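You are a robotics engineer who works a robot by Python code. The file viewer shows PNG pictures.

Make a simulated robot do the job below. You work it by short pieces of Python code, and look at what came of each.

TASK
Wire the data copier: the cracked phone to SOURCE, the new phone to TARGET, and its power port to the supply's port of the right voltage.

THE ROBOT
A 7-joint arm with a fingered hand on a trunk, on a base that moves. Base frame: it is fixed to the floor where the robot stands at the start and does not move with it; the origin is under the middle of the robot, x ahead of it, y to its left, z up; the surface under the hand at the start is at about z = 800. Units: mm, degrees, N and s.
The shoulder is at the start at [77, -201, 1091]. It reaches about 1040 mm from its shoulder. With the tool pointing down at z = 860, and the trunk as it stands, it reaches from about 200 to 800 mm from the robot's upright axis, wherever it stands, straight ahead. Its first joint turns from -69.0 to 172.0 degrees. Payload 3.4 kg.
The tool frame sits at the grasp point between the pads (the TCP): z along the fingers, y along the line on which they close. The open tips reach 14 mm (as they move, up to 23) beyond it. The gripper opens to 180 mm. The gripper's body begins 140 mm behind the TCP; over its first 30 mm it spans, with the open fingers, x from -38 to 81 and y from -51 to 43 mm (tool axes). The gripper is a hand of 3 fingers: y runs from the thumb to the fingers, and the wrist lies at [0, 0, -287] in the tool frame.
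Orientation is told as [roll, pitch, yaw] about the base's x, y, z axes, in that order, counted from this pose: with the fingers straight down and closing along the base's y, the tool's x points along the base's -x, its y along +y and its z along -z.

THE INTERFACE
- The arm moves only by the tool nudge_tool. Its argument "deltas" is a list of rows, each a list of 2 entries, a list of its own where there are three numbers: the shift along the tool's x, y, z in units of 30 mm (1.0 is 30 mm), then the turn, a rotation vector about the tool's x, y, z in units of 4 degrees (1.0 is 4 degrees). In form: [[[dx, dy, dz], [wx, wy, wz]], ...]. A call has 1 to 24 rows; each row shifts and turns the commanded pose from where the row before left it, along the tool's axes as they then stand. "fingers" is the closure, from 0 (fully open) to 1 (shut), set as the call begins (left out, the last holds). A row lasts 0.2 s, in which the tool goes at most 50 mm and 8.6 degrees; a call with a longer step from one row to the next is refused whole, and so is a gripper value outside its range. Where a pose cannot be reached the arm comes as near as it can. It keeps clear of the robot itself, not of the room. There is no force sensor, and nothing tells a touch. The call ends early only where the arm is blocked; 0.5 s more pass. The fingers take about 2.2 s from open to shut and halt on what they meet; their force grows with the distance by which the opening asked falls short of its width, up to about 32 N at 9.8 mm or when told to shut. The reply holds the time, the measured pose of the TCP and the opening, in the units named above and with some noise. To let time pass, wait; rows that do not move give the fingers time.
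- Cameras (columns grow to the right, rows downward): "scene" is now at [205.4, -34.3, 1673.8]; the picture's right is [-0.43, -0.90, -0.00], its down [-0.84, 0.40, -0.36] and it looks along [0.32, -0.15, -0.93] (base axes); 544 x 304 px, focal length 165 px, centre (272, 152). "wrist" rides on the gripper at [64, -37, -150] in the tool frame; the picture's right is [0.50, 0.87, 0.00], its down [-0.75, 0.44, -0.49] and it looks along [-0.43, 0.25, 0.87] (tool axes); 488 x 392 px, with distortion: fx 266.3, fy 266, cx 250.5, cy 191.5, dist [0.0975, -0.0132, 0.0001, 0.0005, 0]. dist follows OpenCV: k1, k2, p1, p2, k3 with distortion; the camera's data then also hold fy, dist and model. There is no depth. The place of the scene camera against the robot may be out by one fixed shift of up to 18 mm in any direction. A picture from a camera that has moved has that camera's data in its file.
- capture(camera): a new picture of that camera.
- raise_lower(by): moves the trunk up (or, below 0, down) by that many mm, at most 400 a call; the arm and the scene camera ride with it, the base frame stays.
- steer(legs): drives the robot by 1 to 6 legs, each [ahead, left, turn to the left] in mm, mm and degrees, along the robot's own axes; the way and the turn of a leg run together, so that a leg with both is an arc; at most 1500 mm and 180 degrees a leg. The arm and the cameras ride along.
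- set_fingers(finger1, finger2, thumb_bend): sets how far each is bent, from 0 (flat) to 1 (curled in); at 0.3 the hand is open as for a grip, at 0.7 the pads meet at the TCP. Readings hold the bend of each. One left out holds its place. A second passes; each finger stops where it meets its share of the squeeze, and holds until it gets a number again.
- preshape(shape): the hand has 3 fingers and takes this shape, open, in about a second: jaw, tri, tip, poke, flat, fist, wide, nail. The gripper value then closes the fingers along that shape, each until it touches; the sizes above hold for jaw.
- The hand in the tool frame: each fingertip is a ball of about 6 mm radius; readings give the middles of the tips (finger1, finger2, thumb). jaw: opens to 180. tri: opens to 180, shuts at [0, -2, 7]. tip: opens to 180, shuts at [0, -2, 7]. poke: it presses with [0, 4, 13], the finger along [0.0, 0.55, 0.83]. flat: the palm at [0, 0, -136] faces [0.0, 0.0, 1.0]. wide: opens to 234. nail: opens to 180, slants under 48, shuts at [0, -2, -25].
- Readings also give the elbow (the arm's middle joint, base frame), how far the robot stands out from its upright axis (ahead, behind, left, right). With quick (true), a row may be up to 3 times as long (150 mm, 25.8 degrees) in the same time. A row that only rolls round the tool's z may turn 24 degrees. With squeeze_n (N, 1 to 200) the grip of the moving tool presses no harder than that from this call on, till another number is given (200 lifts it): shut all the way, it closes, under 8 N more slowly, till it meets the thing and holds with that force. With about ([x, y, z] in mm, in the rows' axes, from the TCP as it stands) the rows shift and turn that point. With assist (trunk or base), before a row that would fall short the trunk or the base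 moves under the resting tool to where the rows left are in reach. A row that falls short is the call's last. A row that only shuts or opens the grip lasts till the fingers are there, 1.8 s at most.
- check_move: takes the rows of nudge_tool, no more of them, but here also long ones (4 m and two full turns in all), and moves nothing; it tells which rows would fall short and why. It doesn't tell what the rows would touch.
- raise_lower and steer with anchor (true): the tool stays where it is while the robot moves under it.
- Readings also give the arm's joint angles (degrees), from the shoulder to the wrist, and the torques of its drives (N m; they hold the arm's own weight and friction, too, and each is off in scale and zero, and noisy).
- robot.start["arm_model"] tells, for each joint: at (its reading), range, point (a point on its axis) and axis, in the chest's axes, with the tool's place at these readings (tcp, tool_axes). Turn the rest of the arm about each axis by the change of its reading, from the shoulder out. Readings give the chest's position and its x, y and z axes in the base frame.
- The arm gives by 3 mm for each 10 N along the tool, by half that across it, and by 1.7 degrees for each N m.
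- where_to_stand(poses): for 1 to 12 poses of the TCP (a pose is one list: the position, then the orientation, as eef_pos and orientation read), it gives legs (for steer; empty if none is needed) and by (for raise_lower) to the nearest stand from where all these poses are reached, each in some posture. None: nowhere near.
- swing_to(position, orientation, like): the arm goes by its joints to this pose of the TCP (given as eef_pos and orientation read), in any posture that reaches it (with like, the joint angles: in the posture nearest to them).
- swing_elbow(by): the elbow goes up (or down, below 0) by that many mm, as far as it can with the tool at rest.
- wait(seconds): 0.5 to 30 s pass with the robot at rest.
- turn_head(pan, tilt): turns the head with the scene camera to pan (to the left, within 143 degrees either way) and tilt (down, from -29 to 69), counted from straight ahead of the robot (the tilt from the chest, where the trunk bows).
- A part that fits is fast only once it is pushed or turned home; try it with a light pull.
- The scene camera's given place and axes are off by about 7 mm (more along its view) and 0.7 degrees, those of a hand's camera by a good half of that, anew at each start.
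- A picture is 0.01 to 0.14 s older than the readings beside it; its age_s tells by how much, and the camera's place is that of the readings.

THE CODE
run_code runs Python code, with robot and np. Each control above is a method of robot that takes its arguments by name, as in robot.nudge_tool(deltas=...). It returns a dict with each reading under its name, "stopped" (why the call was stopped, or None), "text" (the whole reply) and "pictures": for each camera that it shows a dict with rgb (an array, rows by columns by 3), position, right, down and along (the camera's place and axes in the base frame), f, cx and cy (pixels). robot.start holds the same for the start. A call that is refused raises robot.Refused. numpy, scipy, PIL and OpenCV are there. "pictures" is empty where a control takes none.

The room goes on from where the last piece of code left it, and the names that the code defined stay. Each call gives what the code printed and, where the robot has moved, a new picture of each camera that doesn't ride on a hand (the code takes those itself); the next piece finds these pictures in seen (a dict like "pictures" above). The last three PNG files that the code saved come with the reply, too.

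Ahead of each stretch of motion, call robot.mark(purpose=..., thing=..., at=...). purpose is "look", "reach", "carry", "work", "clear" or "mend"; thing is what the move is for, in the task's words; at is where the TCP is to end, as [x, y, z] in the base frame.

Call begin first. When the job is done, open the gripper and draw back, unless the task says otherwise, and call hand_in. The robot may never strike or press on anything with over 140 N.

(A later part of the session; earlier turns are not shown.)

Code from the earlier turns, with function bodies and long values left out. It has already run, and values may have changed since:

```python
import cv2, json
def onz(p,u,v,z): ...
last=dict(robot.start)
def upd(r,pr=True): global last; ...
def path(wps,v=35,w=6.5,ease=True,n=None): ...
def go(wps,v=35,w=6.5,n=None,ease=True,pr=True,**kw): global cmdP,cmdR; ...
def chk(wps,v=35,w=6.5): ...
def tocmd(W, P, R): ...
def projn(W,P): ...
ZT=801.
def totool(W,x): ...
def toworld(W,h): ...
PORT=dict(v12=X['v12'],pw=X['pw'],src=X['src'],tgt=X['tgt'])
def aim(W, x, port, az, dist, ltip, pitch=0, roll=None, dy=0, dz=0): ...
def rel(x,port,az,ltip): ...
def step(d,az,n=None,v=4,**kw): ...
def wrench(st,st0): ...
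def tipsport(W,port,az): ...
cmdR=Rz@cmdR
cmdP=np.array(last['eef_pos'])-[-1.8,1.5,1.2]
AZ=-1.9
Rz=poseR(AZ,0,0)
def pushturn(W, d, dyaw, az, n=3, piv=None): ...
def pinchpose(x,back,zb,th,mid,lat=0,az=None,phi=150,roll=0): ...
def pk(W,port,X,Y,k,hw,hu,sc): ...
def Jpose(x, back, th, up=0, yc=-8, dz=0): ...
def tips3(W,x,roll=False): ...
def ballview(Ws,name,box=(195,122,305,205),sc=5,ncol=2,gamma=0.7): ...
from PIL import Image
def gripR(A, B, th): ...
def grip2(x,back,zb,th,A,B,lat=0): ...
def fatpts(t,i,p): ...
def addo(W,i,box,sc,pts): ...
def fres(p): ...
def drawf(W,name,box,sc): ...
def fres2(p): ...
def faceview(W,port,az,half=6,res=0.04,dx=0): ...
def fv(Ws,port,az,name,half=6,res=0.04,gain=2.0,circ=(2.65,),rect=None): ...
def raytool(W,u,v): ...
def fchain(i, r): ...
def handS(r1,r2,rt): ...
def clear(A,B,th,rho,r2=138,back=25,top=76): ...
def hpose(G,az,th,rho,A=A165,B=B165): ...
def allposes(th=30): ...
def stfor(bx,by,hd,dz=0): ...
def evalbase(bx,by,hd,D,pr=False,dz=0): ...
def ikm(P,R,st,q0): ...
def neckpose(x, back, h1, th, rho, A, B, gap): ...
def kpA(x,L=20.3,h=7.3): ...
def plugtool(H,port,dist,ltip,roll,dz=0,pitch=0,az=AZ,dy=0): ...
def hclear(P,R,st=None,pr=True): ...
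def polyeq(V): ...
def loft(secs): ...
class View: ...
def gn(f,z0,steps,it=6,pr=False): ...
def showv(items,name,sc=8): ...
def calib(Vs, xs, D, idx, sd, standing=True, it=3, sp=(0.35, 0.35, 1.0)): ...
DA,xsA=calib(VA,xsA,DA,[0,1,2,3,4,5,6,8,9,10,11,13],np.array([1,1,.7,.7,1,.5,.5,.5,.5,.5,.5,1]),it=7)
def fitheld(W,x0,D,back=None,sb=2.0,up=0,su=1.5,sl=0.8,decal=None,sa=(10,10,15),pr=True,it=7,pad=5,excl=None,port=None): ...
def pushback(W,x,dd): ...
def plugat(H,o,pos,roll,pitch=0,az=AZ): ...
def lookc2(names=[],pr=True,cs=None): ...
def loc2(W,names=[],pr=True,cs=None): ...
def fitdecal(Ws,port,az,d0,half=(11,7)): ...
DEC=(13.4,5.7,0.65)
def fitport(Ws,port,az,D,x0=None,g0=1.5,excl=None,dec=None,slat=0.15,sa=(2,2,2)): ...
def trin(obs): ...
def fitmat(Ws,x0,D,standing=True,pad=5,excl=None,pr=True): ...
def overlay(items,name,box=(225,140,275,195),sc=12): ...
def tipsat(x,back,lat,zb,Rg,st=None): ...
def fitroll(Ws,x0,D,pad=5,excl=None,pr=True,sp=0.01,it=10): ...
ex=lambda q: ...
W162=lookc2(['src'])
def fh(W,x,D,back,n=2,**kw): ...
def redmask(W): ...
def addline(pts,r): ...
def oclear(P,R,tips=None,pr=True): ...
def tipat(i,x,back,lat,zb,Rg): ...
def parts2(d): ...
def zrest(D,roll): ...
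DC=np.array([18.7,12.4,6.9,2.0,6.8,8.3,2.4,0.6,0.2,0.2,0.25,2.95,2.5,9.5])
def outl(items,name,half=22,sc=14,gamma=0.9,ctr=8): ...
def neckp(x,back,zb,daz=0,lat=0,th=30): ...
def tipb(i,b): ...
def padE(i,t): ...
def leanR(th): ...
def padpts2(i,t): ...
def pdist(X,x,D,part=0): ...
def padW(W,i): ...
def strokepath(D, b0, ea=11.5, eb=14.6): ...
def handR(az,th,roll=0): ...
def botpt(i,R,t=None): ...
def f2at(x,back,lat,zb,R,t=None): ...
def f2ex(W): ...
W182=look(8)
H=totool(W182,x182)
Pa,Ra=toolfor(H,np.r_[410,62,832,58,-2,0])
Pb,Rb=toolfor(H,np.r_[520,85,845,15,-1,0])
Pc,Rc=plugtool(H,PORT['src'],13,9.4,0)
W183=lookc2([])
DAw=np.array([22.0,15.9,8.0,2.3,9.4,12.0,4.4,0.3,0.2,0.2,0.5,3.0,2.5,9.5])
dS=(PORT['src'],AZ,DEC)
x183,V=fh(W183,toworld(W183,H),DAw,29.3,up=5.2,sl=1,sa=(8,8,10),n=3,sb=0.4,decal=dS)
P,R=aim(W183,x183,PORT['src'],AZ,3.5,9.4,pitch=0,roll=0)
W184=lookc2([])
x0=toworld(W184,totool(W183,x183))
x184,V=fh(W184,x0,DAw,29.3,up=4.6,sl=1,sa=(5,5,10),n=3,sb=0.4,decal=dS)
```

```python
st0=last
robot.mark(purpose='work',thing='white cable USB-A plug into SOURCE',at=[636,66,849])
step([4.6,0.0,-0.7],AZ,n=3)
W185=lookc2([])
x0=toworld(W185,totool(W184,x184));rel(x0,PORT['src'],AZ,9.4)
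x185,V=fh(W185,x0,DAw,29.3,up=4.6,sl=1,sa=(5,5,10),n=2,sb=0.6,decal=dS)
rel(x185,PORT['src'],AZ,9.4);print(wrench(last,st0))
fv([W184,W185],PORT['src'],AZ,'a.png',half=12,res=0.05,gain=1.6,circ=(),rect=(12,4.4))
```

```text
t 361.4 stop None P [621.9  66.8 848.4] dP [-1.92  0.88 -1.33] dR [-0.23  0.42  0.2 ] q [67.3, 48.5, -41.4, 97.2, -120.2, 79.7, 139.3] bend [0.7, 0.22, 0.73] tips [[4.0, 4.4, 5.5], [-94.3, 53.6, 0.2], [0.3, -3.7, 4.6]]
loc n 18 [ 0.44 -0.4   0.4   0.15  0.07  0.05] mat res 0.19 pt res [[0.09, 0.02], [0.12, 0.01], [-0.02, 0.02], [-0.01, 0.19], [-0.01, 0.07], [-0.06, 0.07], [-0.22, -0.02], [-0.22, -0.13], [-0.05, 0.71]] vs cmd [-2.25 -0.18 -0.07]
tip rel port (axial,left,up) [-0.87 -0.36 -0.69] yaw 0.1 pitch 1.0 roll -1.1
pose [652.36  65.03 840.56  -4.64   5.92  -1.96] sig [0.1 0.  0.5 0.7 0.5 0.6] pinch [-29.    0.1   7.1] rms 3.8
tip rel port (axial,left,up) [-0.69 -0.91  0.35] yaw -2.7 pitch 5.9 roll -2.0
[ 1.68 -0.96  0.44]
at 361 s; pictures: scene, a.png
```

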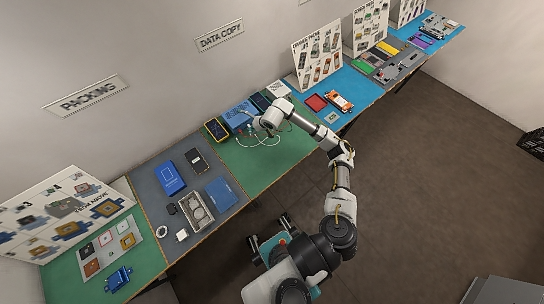

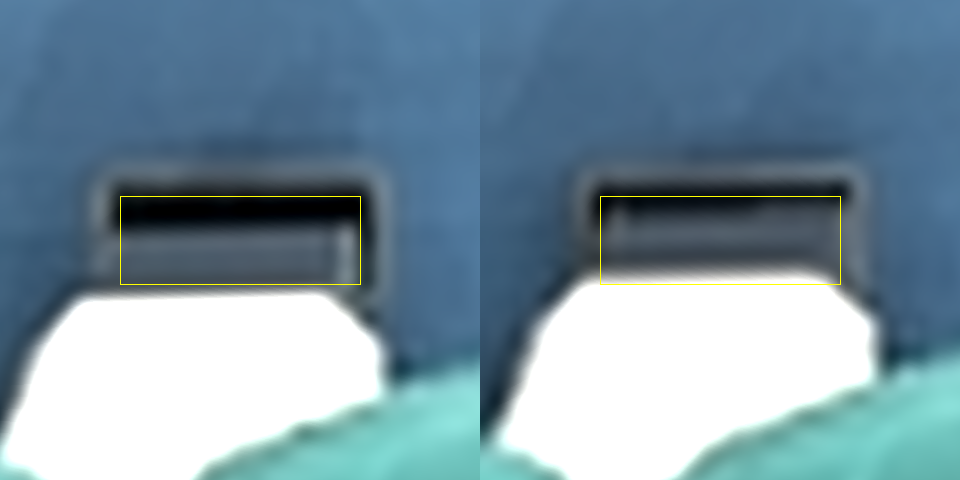

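```python
go([(cmdP+Rz@[1,0.6,0.35],cmdR),(cmdP+Rz@[5.5,0.9,0.35],cmdR)],v=1.5)
W186=lookc2([])
x0=toworld(W186,totool(W184,x184));rel(x0,PORT['src'],AZ,9.4)
x186,V=fh(W186,x0,DAw,28.5,up=4.6,sl=1,sa=(5,5,10),n=2,sb=1.2,decal=dS)
rel(x186,PORT['src'],AZ,9.4);print(wrench(last,st0));tipsport(W185,PORT['src'],AZ);tipsport(W186,PORT['src'],AZ)
fv([W185,W186],PORT['src'],AZ,'a.png',half=12,res=0.05,gain=1.6,circ=(),rect=(12,4.4));ballview(['W185','W186'],'b.png',box=(200,120,300,220),sc=7)
```

```text
t 362.7 stop None P [624.7  68.1 848.6] dP [-4.65  1.46 -1.48] dR [-0.17  0.51  0.1 ] q [67.8, 47.8, -41.6, 96.3, -120.4, 80.0, 139.0] bend [0.71, 0.07, 0.73] tips [[4.5, 4.5, 5.1], [-111.8, 65.6, -9.8], [-0.1, -4.9, 5.8]]
loc n 17 [ 0.23  1.01  0.51  0.16 -0.19 -0.06] mat res 0.2 pt res [[0.05, 0.13], [0.19, -0.03], [0.04, 0.05], [0.02, 0.13], [0.07, 0.08], [-0.13, -0.15], [-0.1, 0.02], [-0.07, -0.15]] vs cmd [-4.41  0.27  0.04]
tip rel port (axial,left,up) [ 2.43  0.88 -0.36] yaw 0.1 pitch 0.8 roll -1.1
pose [655.71  65.54 840.29  -3.81   4.24  -0.62] sig [0.1 0.  0.5 0.4 0.5 0.5] pinch [-29.1   1.6   6.3] rms 2.7
tip rel port (axial,left,up) [ 2.67 -0.16 -0.19] yaw -1.9 pitch 4.2 roll -0.6
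[8.52 0.54 0.5 ]
tips rel port [array([-39.45,   5.43,   3.46]), array([-39.59,  -3.52,   3.39])]
tips rel port [array([-36.71,   6.97,   4.04]), array([-35.68,  -3.38,   2.67])]
at 363 s; pictures: scene, a.png, b.png
```

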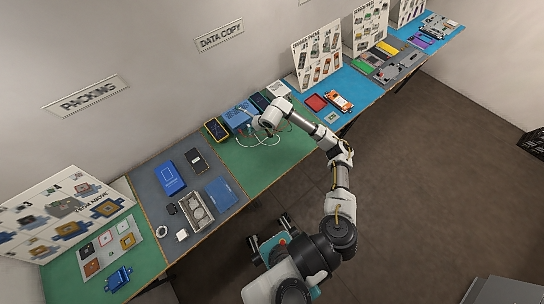

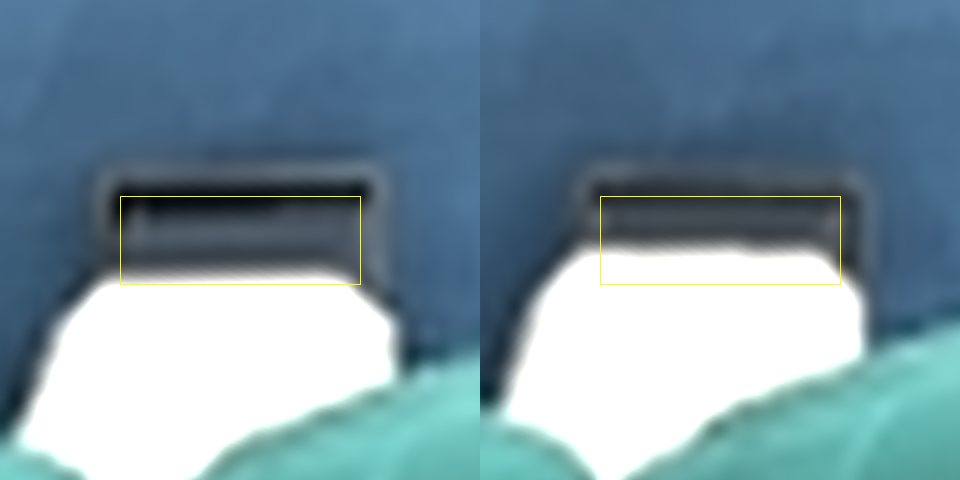

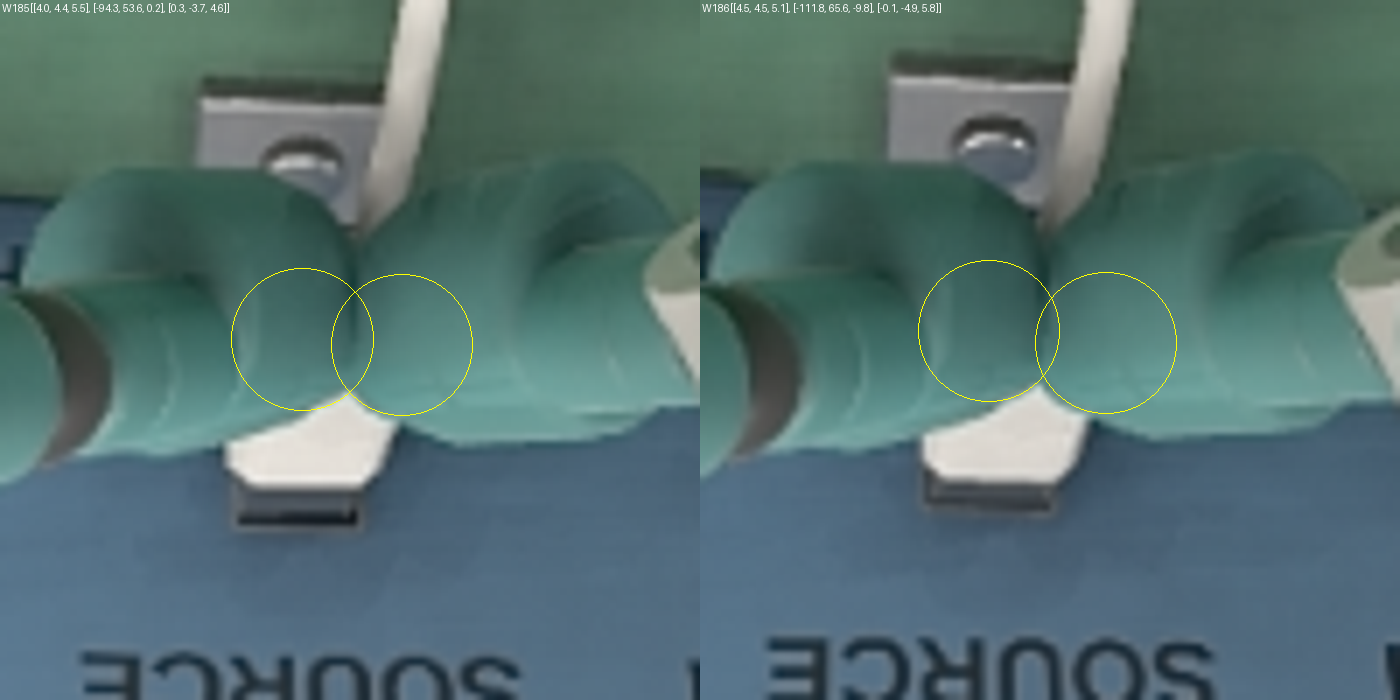

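```python
step([6.0,-0.7,0.4],AZ,n=4)
W187=lookc2([])
x0=toworld(W187,totool(W186,x186));rel(x0,PORT['src'],AZ,9.4)
x187,V=fh(W187,x0,DAw,28.5,up=5,sl=1,sa=(5,5,10),n=2,sb=1.2,decal=dS)
rel(x187,PORT['src'],AZ,9.4);print(wrench(last,st0));tipsport(W187,PORT['src'],AZ)
fv([W186,W187],PORT['src'],AZ,'a.png',half=12,res=0.05,gain=1.3,circ=(),rect=(15.9,8))
```

```text
t 363.9 stop None P [630.5  67.3 849.7] dP [-4.82  1.56 -0.78] dR [-0.27  0.68  0.01] q [68.3, 47.1, -41.7, 95.0, -120.5, 80.1, 138.4] bend [0.72, 0.02, 0.69] tips [[0.4, 0.8, 2.7], [-118.1, 68.5, -14.0], [-0.2, -6.2, 5.7]]
loc n 15 [ 0.48 -0.27  0.05  0.05 -0.01  0.11] mat res 0.3 pt res [[0.01, -0.05], [0.1, -0.01], [-0.01, 0.03], [-0.02, 0.09], [0.06, 0.06], [-0.09, -0.01], [-0.05, -0.06], [-0.12, 0.05]] vs cmd [-4.5  -0.44  0.28]
tip rel port (axial,left,up) [ 8.61 -1.67  0.46] yaw -2.0 pitch 4.3 roll -0.7
pose [661.85  64.84 839.4   -7.26   1.75  -2.9 ] sig [0.1 0.  0.5 0.9 0.8 0.8] pinch [-29.    0.2   9.5] rms 5.5
tip rel port (axial,left,up) [ 8.81 -1.22 -1.5 ] yaw -5.4 pitch 1.7 roll -2.9
[10.8   1.24  0.12]
tips rel port [array([-30.11,   0.24,   7.41]), array([-30.13,  -6.02,   3.03])]
at 364 s; pictures: scene, a.png
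```

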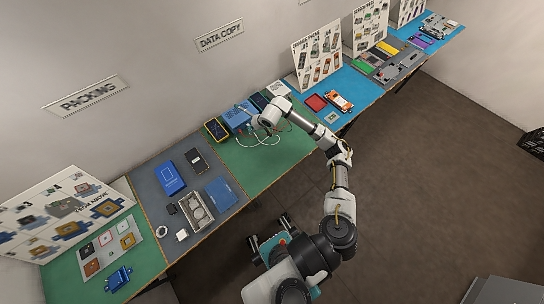

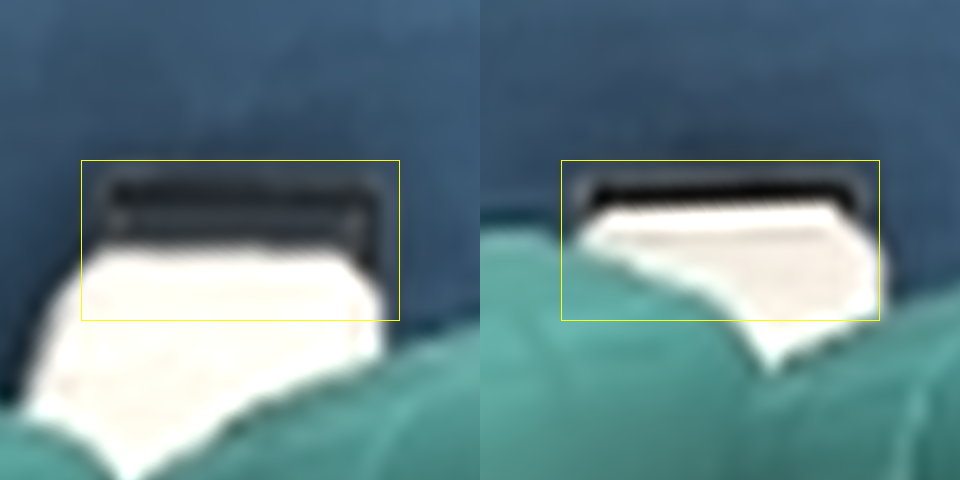

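```python
print(Rz.T@(W187['position']-PORT['src']))
it=[]
for W in(W186,W187):
    x,Vs=fitport([W],PORT['src'],AZ,DAw,x0=np.r_[PORT['src']+Rz@[-4 if W is W187 else -8,0,-0.2],AZ,2,0],dec=dS,excl=ex);it.append((Vs[0],x,DAw))
showv(it,'a.png',sc=10);ballview(['W186','W187'],'b.png',box=(200,120,300,220),sc=7)
```

```text
[-171.34  -18.72   89.76]
body front rel port [-7.89  0.06 -0.38] angles [-0.88  1.99 -0.15] sig [0.26 0.06 0.12 0.38 0.39 0.49]
body front rel port [-3.57 -0.06 -0.24] angles [ 0.81  1.76 -1.26] sig [0.29 0.11 0.09 0.88 0.88 0.74]
at 364 s; pictures: a.png, b.png
```

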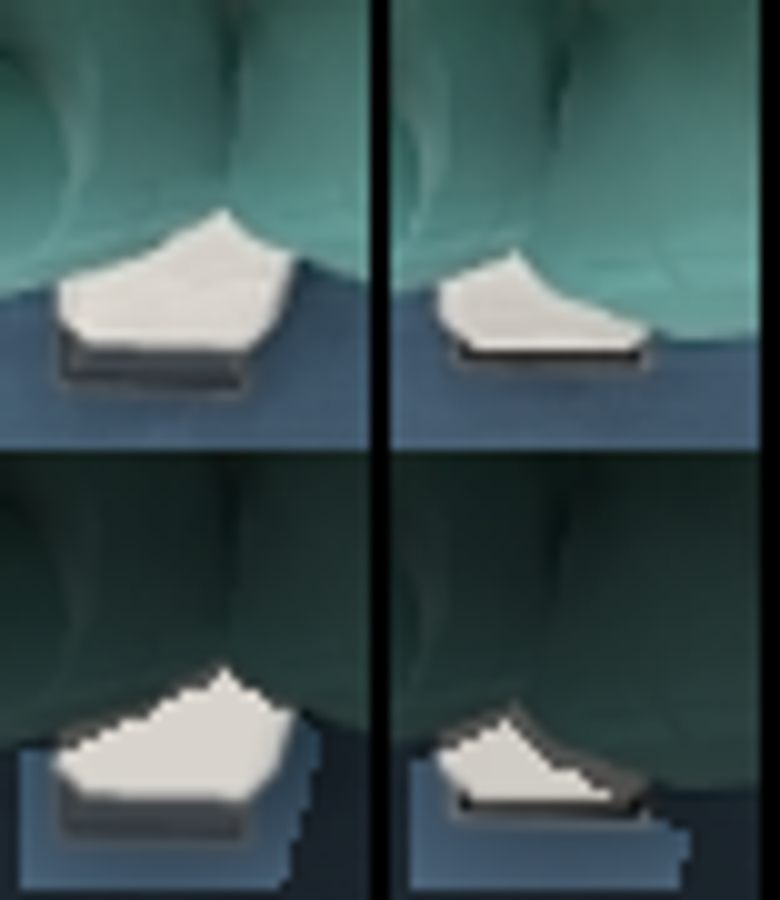

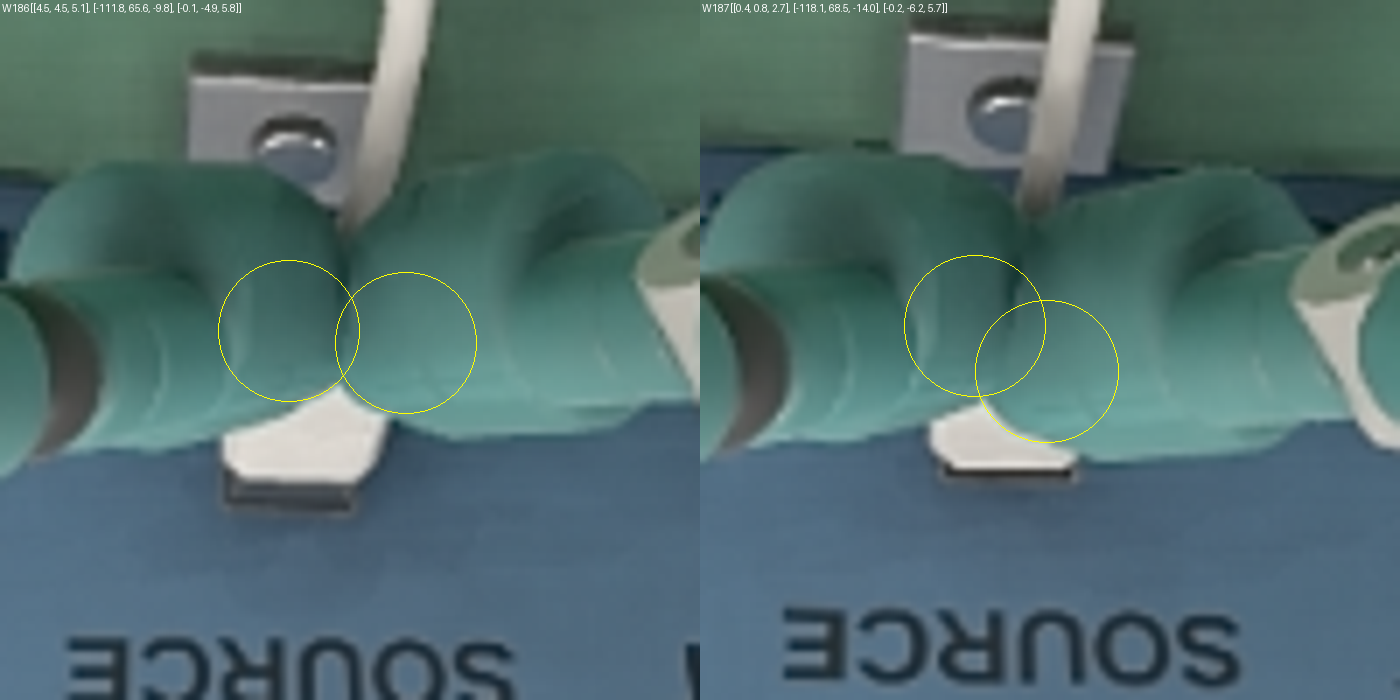

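```python
step([6.0,1.0,-1.3],AZ,n=4)
W188=lookc2([])
print(wrench(last,st0));tipsport(W188,PORT['src'],AZ)
x,Vs=fitport([W188],PORT['src'],AZ,DAw,x0=np.r_[PORT['src']+Rz@[-1.8,0,-0.2],AZ,2,0],dec=dS,excl=ex)
fv([W187,W188],PORT['src'],AZ,'a.png',half=12,res=0.05,gain=1.3,circ=(),rect=(15.9,8));ballview(['W187','W188'],'b.png',box=(200,120,300,220),sc=7)
```

```text
t 364.9 stop None P [631.3  67.9 849.3] dP [-10.05   1.36   0.12] dR [-0.32  0.95 -0.09] q [68.6, 46.6, -41.9, 94.3, -120.7, 80.3, 138.2] bend [0.72, 0.0, 0.68] tips [[0.2, -0.8, 3.3], [-119.9, 69.1, -15.0], [-0.3, -7.7, 6.0]]
loc n 13 [-0.05  0.43  0.45  0.05 -0.07  0.  ] mat res 0.27 pt res [[-0.07, -0.04], [0.08, 0.0], [-0.01, 0.07], [0.04, 0.12], [0.08, 0.05], [-0.08, -0.19], [-0.06, -0.02], [0.85, 1.26]] vs cmd [-9.52 -0.65  1.14]
[22.14 -0.13 -2.21]
tips rel port [array([-29.16,  -0.6 ,   6.06]), array([-29.41,  -6.75,   1.91])]
body front rel port [-3.11 -0.19 -0.25] angles [0.27 3.41 0.6 ] sig [0.07 0.05 0.05 0.75 0.17 0.75]
at 365 s; pictures: scene, a.png, b.png
```

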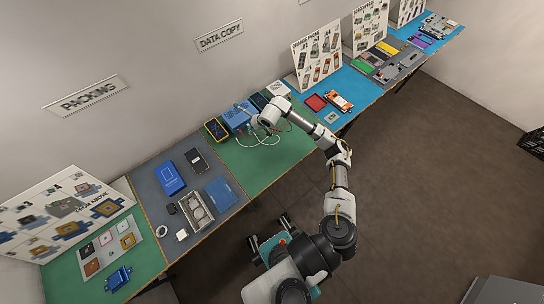

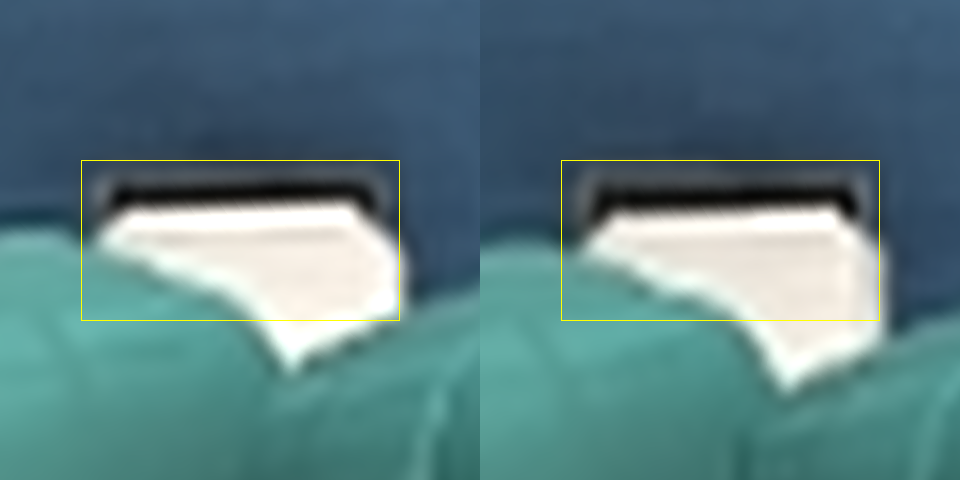

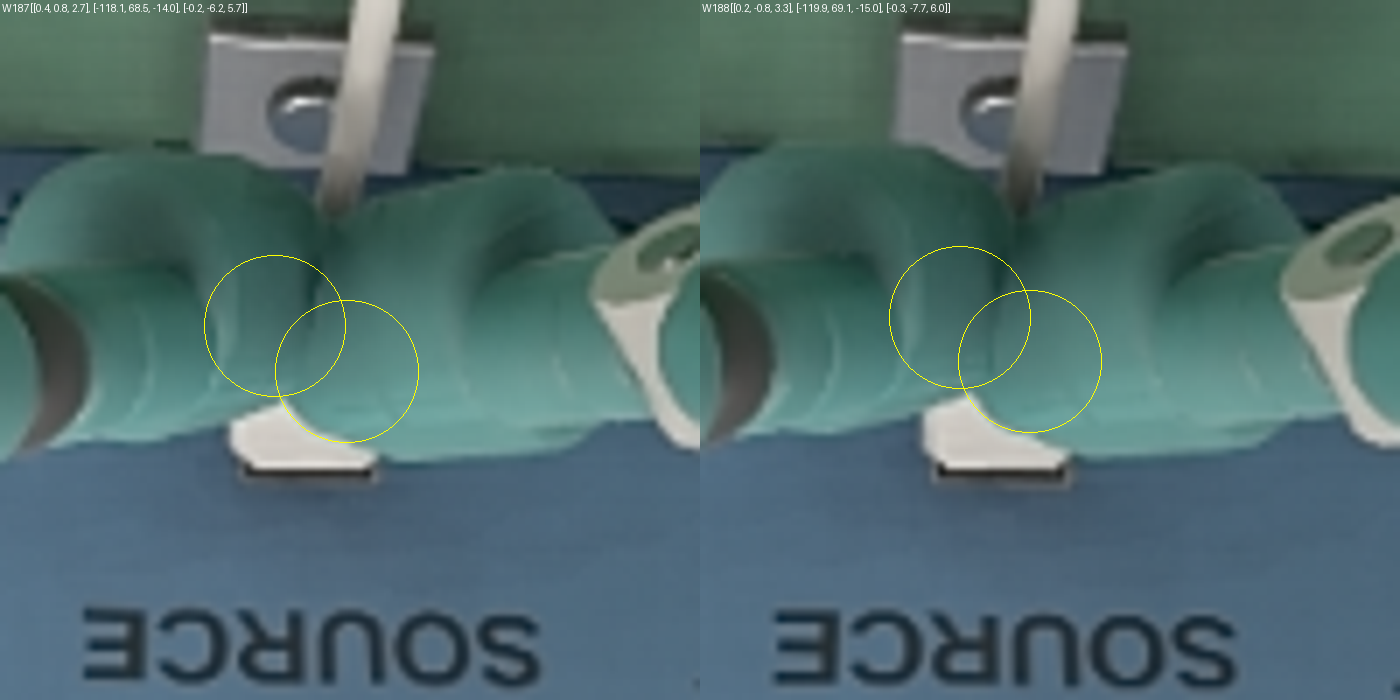

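```python
robot.mark(purpose='clear',thing='white cable USB-A plug in SOURCE',at=[615,75,880])
step([-10,-0.5,1.0],AZ,n=3)
print(wrench(last,st0))
upd(robot.set_fingers(finger1=0.66,thumb_bend=0.66))
W189=lookc2([])
x,Vs=fitport([W189],PORT['src'],AZ,DAw,x0=np.r_[PORT['src']+Rz@[-2.3,0,-0.2],AZ,2,0],dec=dS)
outl([(W189,x,DAw)],'a.png',half=24,sc=14,ctr=8)
ballview(['W188','W189'],'b.png',box=(200,120,300,220),sc=7)
```

```text
t 366.1 stop None P [631.4  68.9 849.3] dP [ 0.06  2.53 -0.88] dR [-0.18  0.16  0.1 ] q [67.9, 47.4, -41.5, 95.7, -120.7, 79.7, 138.7] bend [0.72, 0.0, 0.68] tips [[0.2, -0.8, 3.3], [-119.9, 69.1, -15.0], [0.4, -7.4, 6.1]]
[-0.39  0.36 -0.63]
t 366.9 stop None P [629.8  68.9 850.6] dP [-1.54  2.53  0.42] dR [-0.33  0.25  0.  ] q [67.9, 47.5, -41.5, 95.7, -120.6, 79.6, 138.7] bend [0.66, 0.0, 0.66] tips [[13.9, 7.8, 6.8], [-119.9, 69.1, -15.0], [-0.3, -16.6, 7.2]]
loc n 12 [ 0.41  0.02  0.25  0.1  -0.04  0.03] mat res 0.2 pt res [[-0.03, 0.06], [0.08, -0.05], [0.12, -0.02], [-0.02, 0.07], [-0.02, 0.12], [0.01, 0.08], [-0.01, 0.06], [-0.18, 0.03], [-0.19, -0.14]] vs cmd [-1.16  0.21 -0.26]
body front rel port [-2.55  0.03 -0.68] angles [0.82 3.58 0.65] sig [0.08 0.04 0.04 0.11 0.1  0.25]
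at 367 s; pictures: scene, a.png, b.png
```

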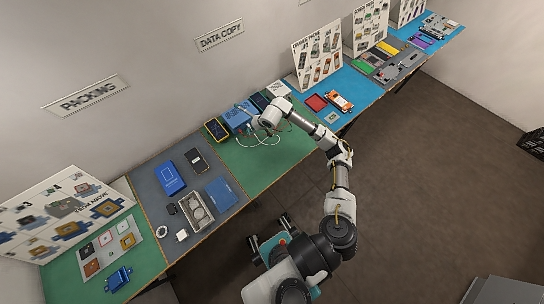

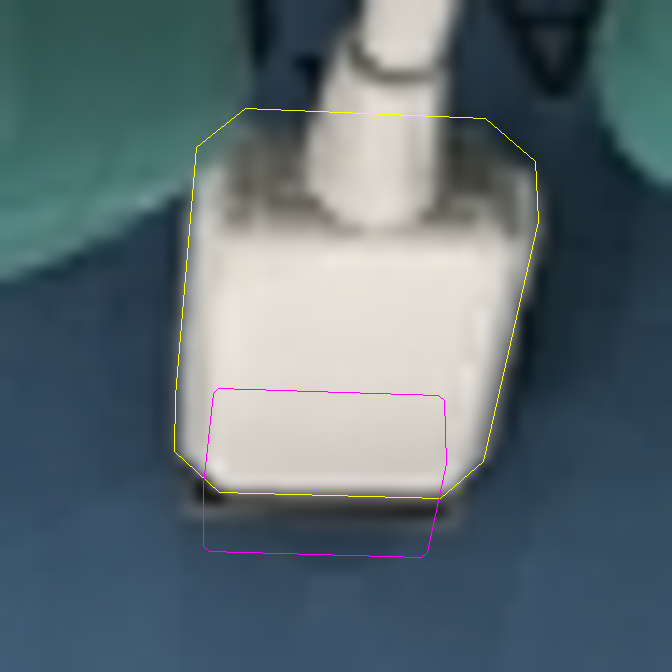

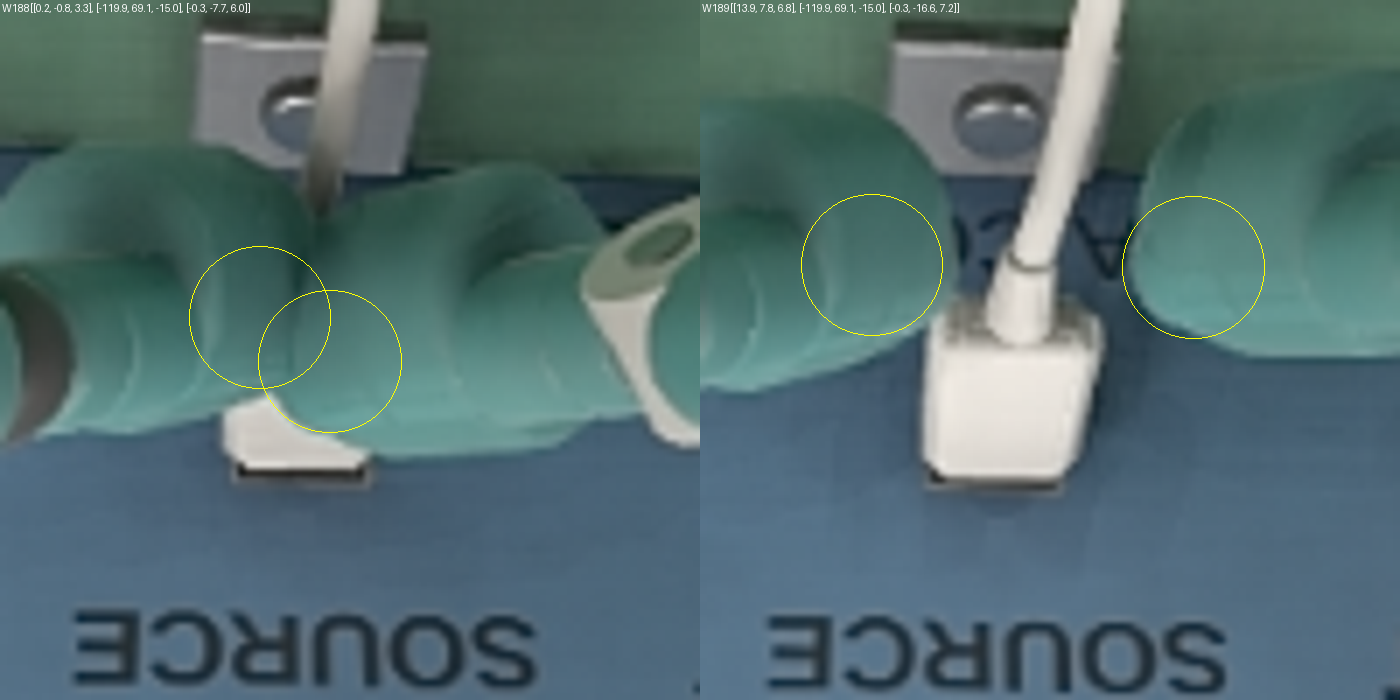

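```python
Image.fromarray(np.clip(W189['rgb'],0,255).astype(np.uint8)).rotate(180).resize((976,784),Image.BICUBIC).save('a.png')
it=[]
for W in(W183,W189):
    for r0 in(90,):
        x=np.r_[645,165,807.2,-10,0,r0]
        if W is W183:
            pf=onz(W,488-233/2,392-464/2,ZT+7);pr_=onz(W,488-195/2,392-492/2,ZT+7);x[:3]=pf;x[3]=np.degrees(np.arctan2(*(pf-pr_)[[1,0]]));print(x)
        else: x=it[0][1].copy()
        for i in range(3): x,V=fitroll([W],x,DC,pad=3,pr=i==2)
        it.append((W,x,DC))
outl(it,'b.png',half=24,sc=14)
```

```text
[647.62 166.63 808.   -14.62   0.    90.  ]
[645.53 166.5  807.24 -12.72   0.    88.17] [0.07 0.07 0.23 0.49] 8.1
[645.16 166.39 807.24 -13.32   0.    88.51] [0.06 0.07 0.24 0.57] 7.9
at 367 s; pictures: a.png, b.png
```

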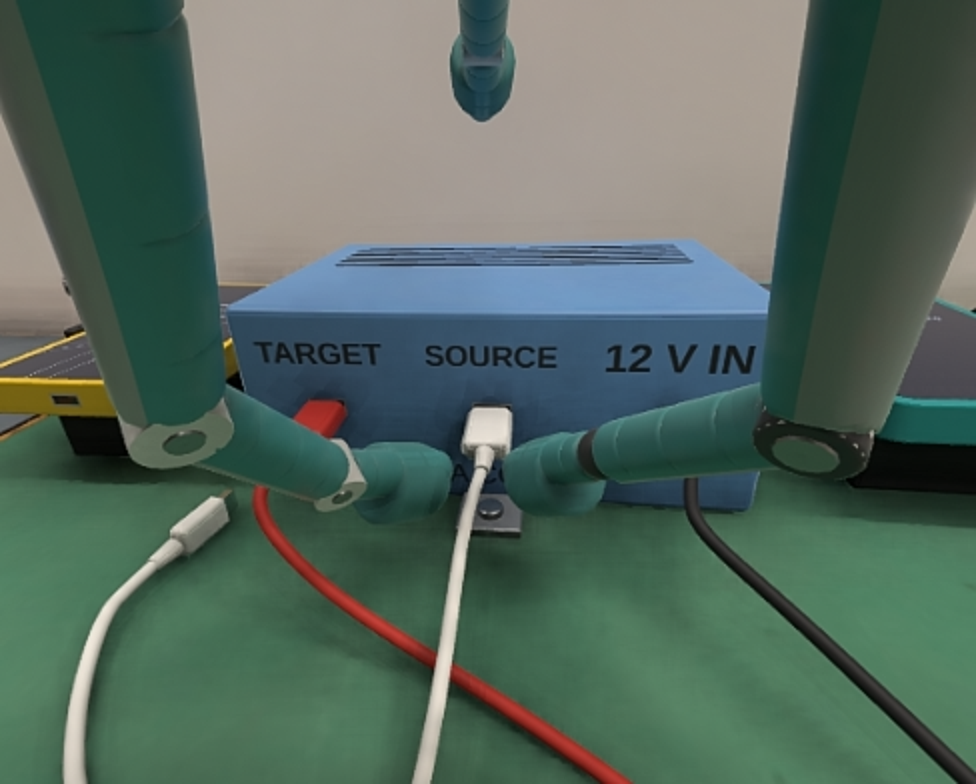

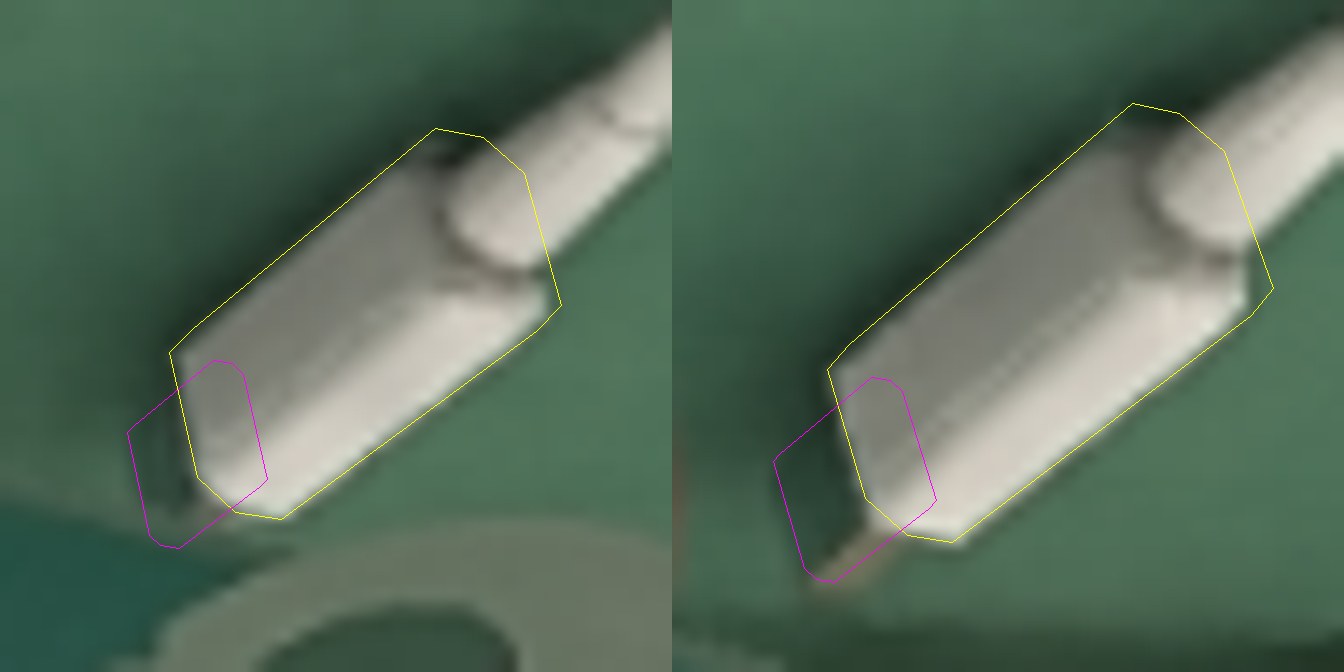

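```python
xC=it[1][1].copy();xC[5]=90
DC=np.array([18.0,12.4,6.9,2.0,7.0,8.3,2.4,0.6,0.2,0.2,0.25,2.95,2.5,9.5])
addline([[658,65.3,840.5],[640,66,839.5]],9);addline([[640,66,839.5],[626,66.5,838],[605,68,833],[580,70,822]],3)
def hclear(P,R,st=None,pr=True):
    t=np.array((st or last)['fingertips']);C,rad=handS(np.hypot(*t[0,:2]),np.hypot(*t[1,:2]),abs(t[2,1]));X=P+C@R.T;cm=X[:,2]-rad-ZT;o={'mat':(cm.min().round(1),int(cm.argmin()))}
    Y=(X-PORT['pw'])@Rz
    for nm,(y0,y1,top) in dict(cop=(-36,155,878.2),yel=(188,268,852),teal=(-143,-63,852),sup=(-300,-172,878)).items():
        d=np.sqrt(np.maximum(-Y[:,0],0)**2+np.maximum(np.maximum(y0-Y[:,1],Y[:,1]-y1),0)**2+np.maximum(X[:,2]-top,0)**2)-rad;o[nm]=(d.min().round(1),int(d.argmin()))
    if pr: print({k:(float(v[0]),v[1]) for k,v in o.items()})
    return o
for b in(0.585,0.60):
  tp3=[tipb(0,b),tipb(1,0.68),tipb(2,b)];stx={'fingertips':tp3}
  for th in(12,17):
    for daz in(0,10):
        R=handR(xC[3]+daz,th);o=[]
        for l in(-14,-8.5,8.5,14):
            P=f2at(xC,8,l,6.6,R,tp3[1]);h=hclear(P,R,stx,pr=False);o.append((l,float(h['cop'][0]),float(h['yel'][0]),float(oclear(P,R,tp3,pr=False).round(1))))
        print(b,th,daz,o,'rear bottoms',[((P+botpt(i,R,tp3[i]))[2]-ZT).round(1) for i in(0,2)])
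```

```text
0.585 12 0 [(-14, 2.9, 34.6, 4.2), (-8.5, 1.8, 29.5, 6.2), (8.5, 6.3, 14.1, 16.8), (14, 10.7, 9.2, 21.2)] rear bottoms [np.float64(-0.3), np.float64(-0.3)]
0.585 12 10 [(-14, 2.5, 33.3, -4.3), (-8.5, 1.4, 27.9, -2.2), (8.5, 9.1, 12.0, 8.1), (14, 13.8, 7.3, 12.6)] rear bottoms [np.float64(-0.3), np.float64(-0.3)]
0.585 17 0 [(-14, 7.9, 35.0, 5.2), (-8.5, 6.8, 30.0, 7.5), (8.5, 10.0, 15.5, 17.7), (14, 13.8, 11.0, 22.1)] rear bottoms [np.float64(-3.0), np.float64(-3.0)]
0.585 17 10 [(-14, 7.6, 34.2, -3.1), (-8.5, 6.5, 29.1, -0.7), (8.5, 11.8, 14.0, 9.3), (14, 15.8, 9.7, 13.8)] rear bottoms [np.float64(-3.0), np.float64(-3.0)]
0.6 12 0 [(-14, 2.9, 34.6, 3.7), (-8.5, 1.8, 29.5, 6.0), (8.5, 6.3, 14.1, 18.0), (14, 10.7, 9.2, 22.5)] rear bottoms [np.float64(-0.1), np.float64(-0.1)]
0.6 12 10 [(-14, 2.5, 33.3, -4.2), (-8.5, 1.4, 27.9, -2.0), (8.5, 9.1, 12.0, 9.9), (14, 13.8, 7.3, 14.4)] rear bottoms [np.float64(-0.1), np.float64(-0.1)]
0.6 17 0 [(-14, 7.9, 35.0, 4.9), (-8.5, 6.8, 30.0, 7.3), (8.5, 10.0, 15.5, 18.9), (14, 13.8, 11.0, 23.4)] rear bottoms [np.float64(-2.8), np.float64(-2.8)]
0.6 17 10 [(-14, 7.6, 34.2, -2.8), (-8.5, 6.5, 29.1, -0.3), (8.5, 11.8, 14.0, 11.0), (14, 15.8, 9.7, 15.5)] rear bottoms [np.float64(-2.8), np.float64(-2.8)]
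at 367 s; pictures: none, as the robot has not moved
```

```python
R15=handR(-4,15);Pi=np.array([612,88,895.])
wps=[(cmdP+[-6,1,22],cmdR),(Pi,R15)]
for P,R in path(wps,12,4): print(float(hclear(P,R,pr=False)['cop'][0]),oclear(P,R,pr=False).round(1),end=' | ')
chk(wps,12,4)
go(wps,v=12,w=4)
W190=lookc2([])
Image.fromarray(np.clip(W190['rgb'],0,255).astype(np.uint8)).rotate(180).resize((976,784),Image.BICUBIC).save('a.png')
x,Vs=fitport([W190,W189],PORT['src'],AZ,DAw,x0=np.r_[PORT['src']+Rz@[-2.0,0,-0.5],AZ,3,0],dec=dS,slat=0.4)
outl([(W190,x,DAw),(W190,np.r_[PORT['tgt']+Rz@[-0.8,0,-0.2],AZ,3.8,0],DA)],'b.png',half=24,sc=14,ctr=8)
```

```text
26.4 2.3 | 28.7 7.2 | 31.5 14.0 | 34.9 19.9 | 38.4 25.5 | 41.7 30.7 | 45.0 35.4 | 47.8 39.4 | 49.7 41.5 | 50.4 42.2 | every row is in reach
fingertips at the last pose, as now bent (base frame): [[606.0, 104.0, 885.0], [741.0, 81.0, 944.0], [604.0, 77.0, 885.0]]
t 369.4 stop None P [611.7  90.2 893.4] dP [-0.3  2.2 -1.6] dR [-0.28  0.5   0.05] q [83.8, 35.0, -47.1, 81.1, -119.2, 106.3, 145.9] bend [0.66, 0.0, 0.66] tips [[13.2, 8.1, 6.8], [-119.9, 69.1, -15.0], [-0.3, -16.6, 7.2]]
loc n 128 [ 0.47  0.06 -0.14  0.13 -0.03 -0.05] mat res 0.12 pt res [[-0.02, -0.17], [0.04, -0.1], [0.11, -0.09], [0.02, -0.07], [0.03, 0.02], [0.06, 0.01], [-0.02, -0.04], [-0.15, 0.01], [-0.23, -0.18], [0.06, -0.17]] vs cmd [-0.7   0.18 -0.13]
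body front rel port [-2.23  0.06 -0.86] angles [ 0.56  4.53 -0.3 ] sig [0.06 0.03 0.04 0.1  0.1  0.24]
at 369 s; pictures: scene, a.png, b.png
```

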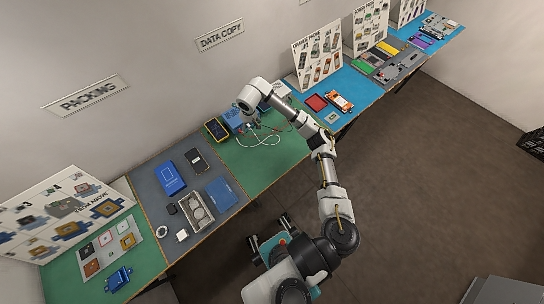

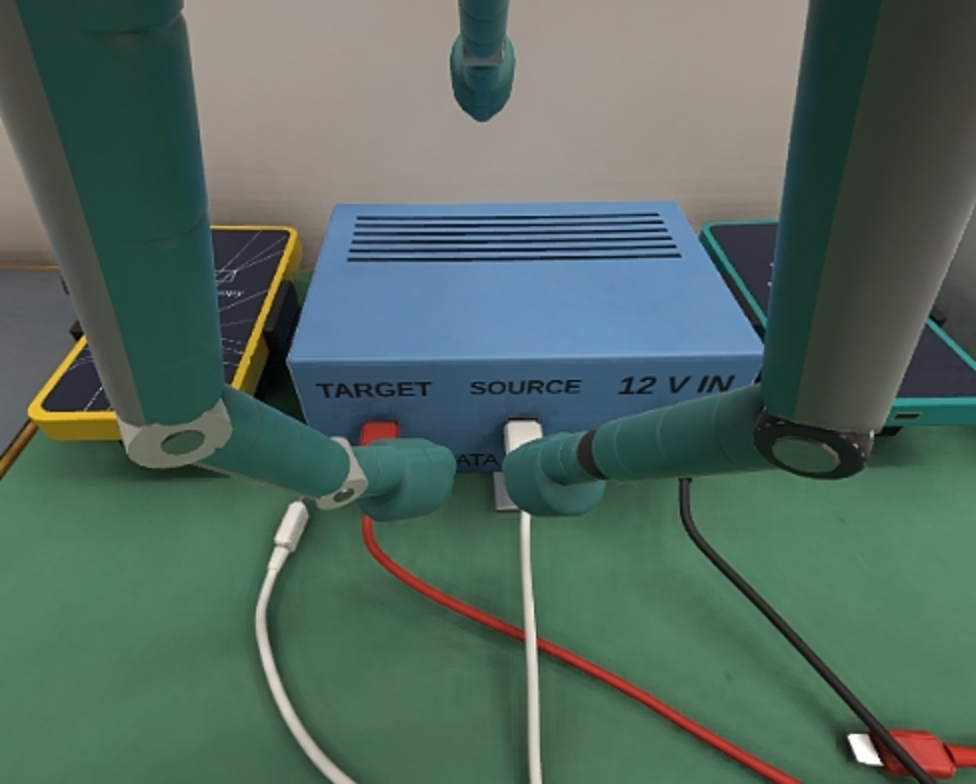

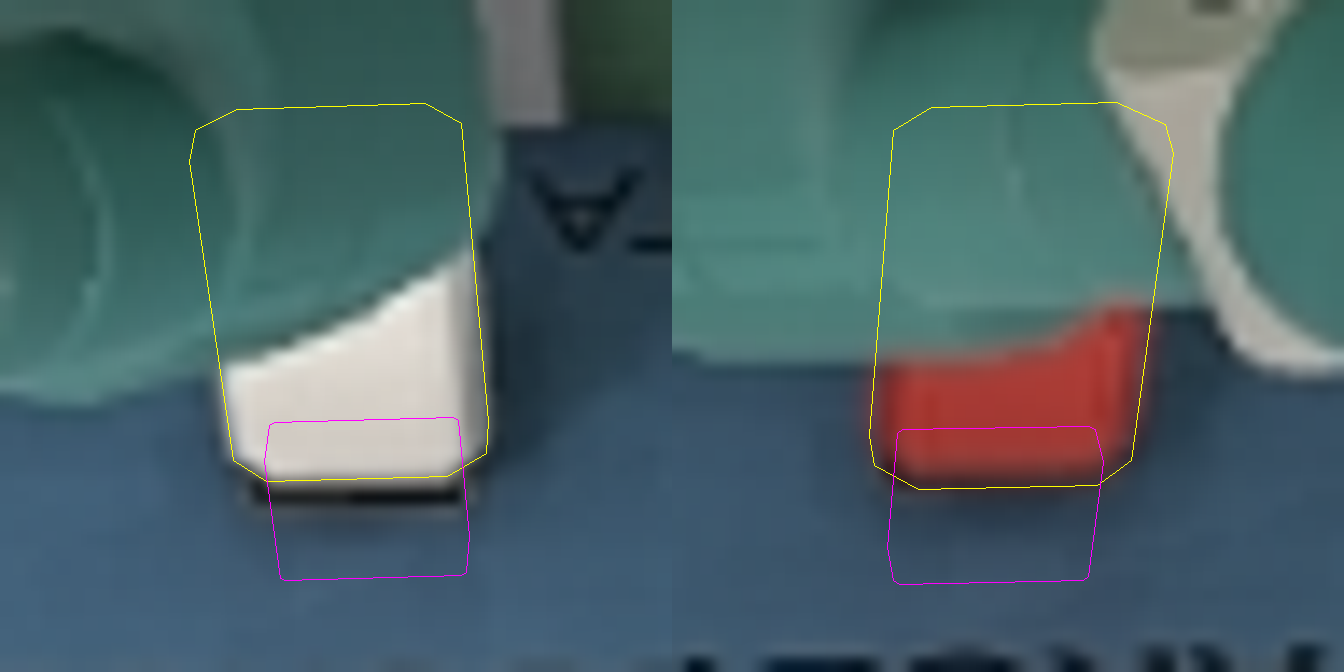

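```python
def topview(W,port,z,x0=-34,x1=6,half=14,res=0.06):
    gx=np.arange(x1,x0,-res);gy=np.arange(half,-half,-res);Y,X=np.meshgrid(gy,gx);P=port+X[...,None]*Rz[:,0]+Y[...,None]*Rz[:,1]+[0,0,z]
    uv=projn(W,P.reshape(-1,3)).reshape(*X.shape,2).astype(np.float32);a=np.clip(cv2.remap(W['rgb'].astype(np.float32),uv[...,0],uv[...,1],cv2.INTER_CUBIC)*1.1,0,255).astype(np.uint8).copy()
    for k in range(0,int(x0),-5): r=int((x1-k)/res);cv2.line(a,(0,r),(40 if k else a.shape[1],r),(255,255,0),1)
    return a
Image.fromarray(np.hstack([topview(W190,PORT['src'],3.2),topview(W190,PORT['tgt'],3.2),topview(W189,PORT['src'],2.4),topview(W162,PORT['tgt'],2.4)])).save('a.png')
fv([W190],PORT['src'],AZ,'b.png',half=12,res=0.05,gain=1.5,circ=(),rect=(13.4,5.7));fv([W190],PORT['tgt'],AZ,'c.png',half=12,res=0.05,gain=1.5,circ=(),rect=(13.4,5.7))
```

```text
at 369 s; pictures: a.png, b.png, c.png
```

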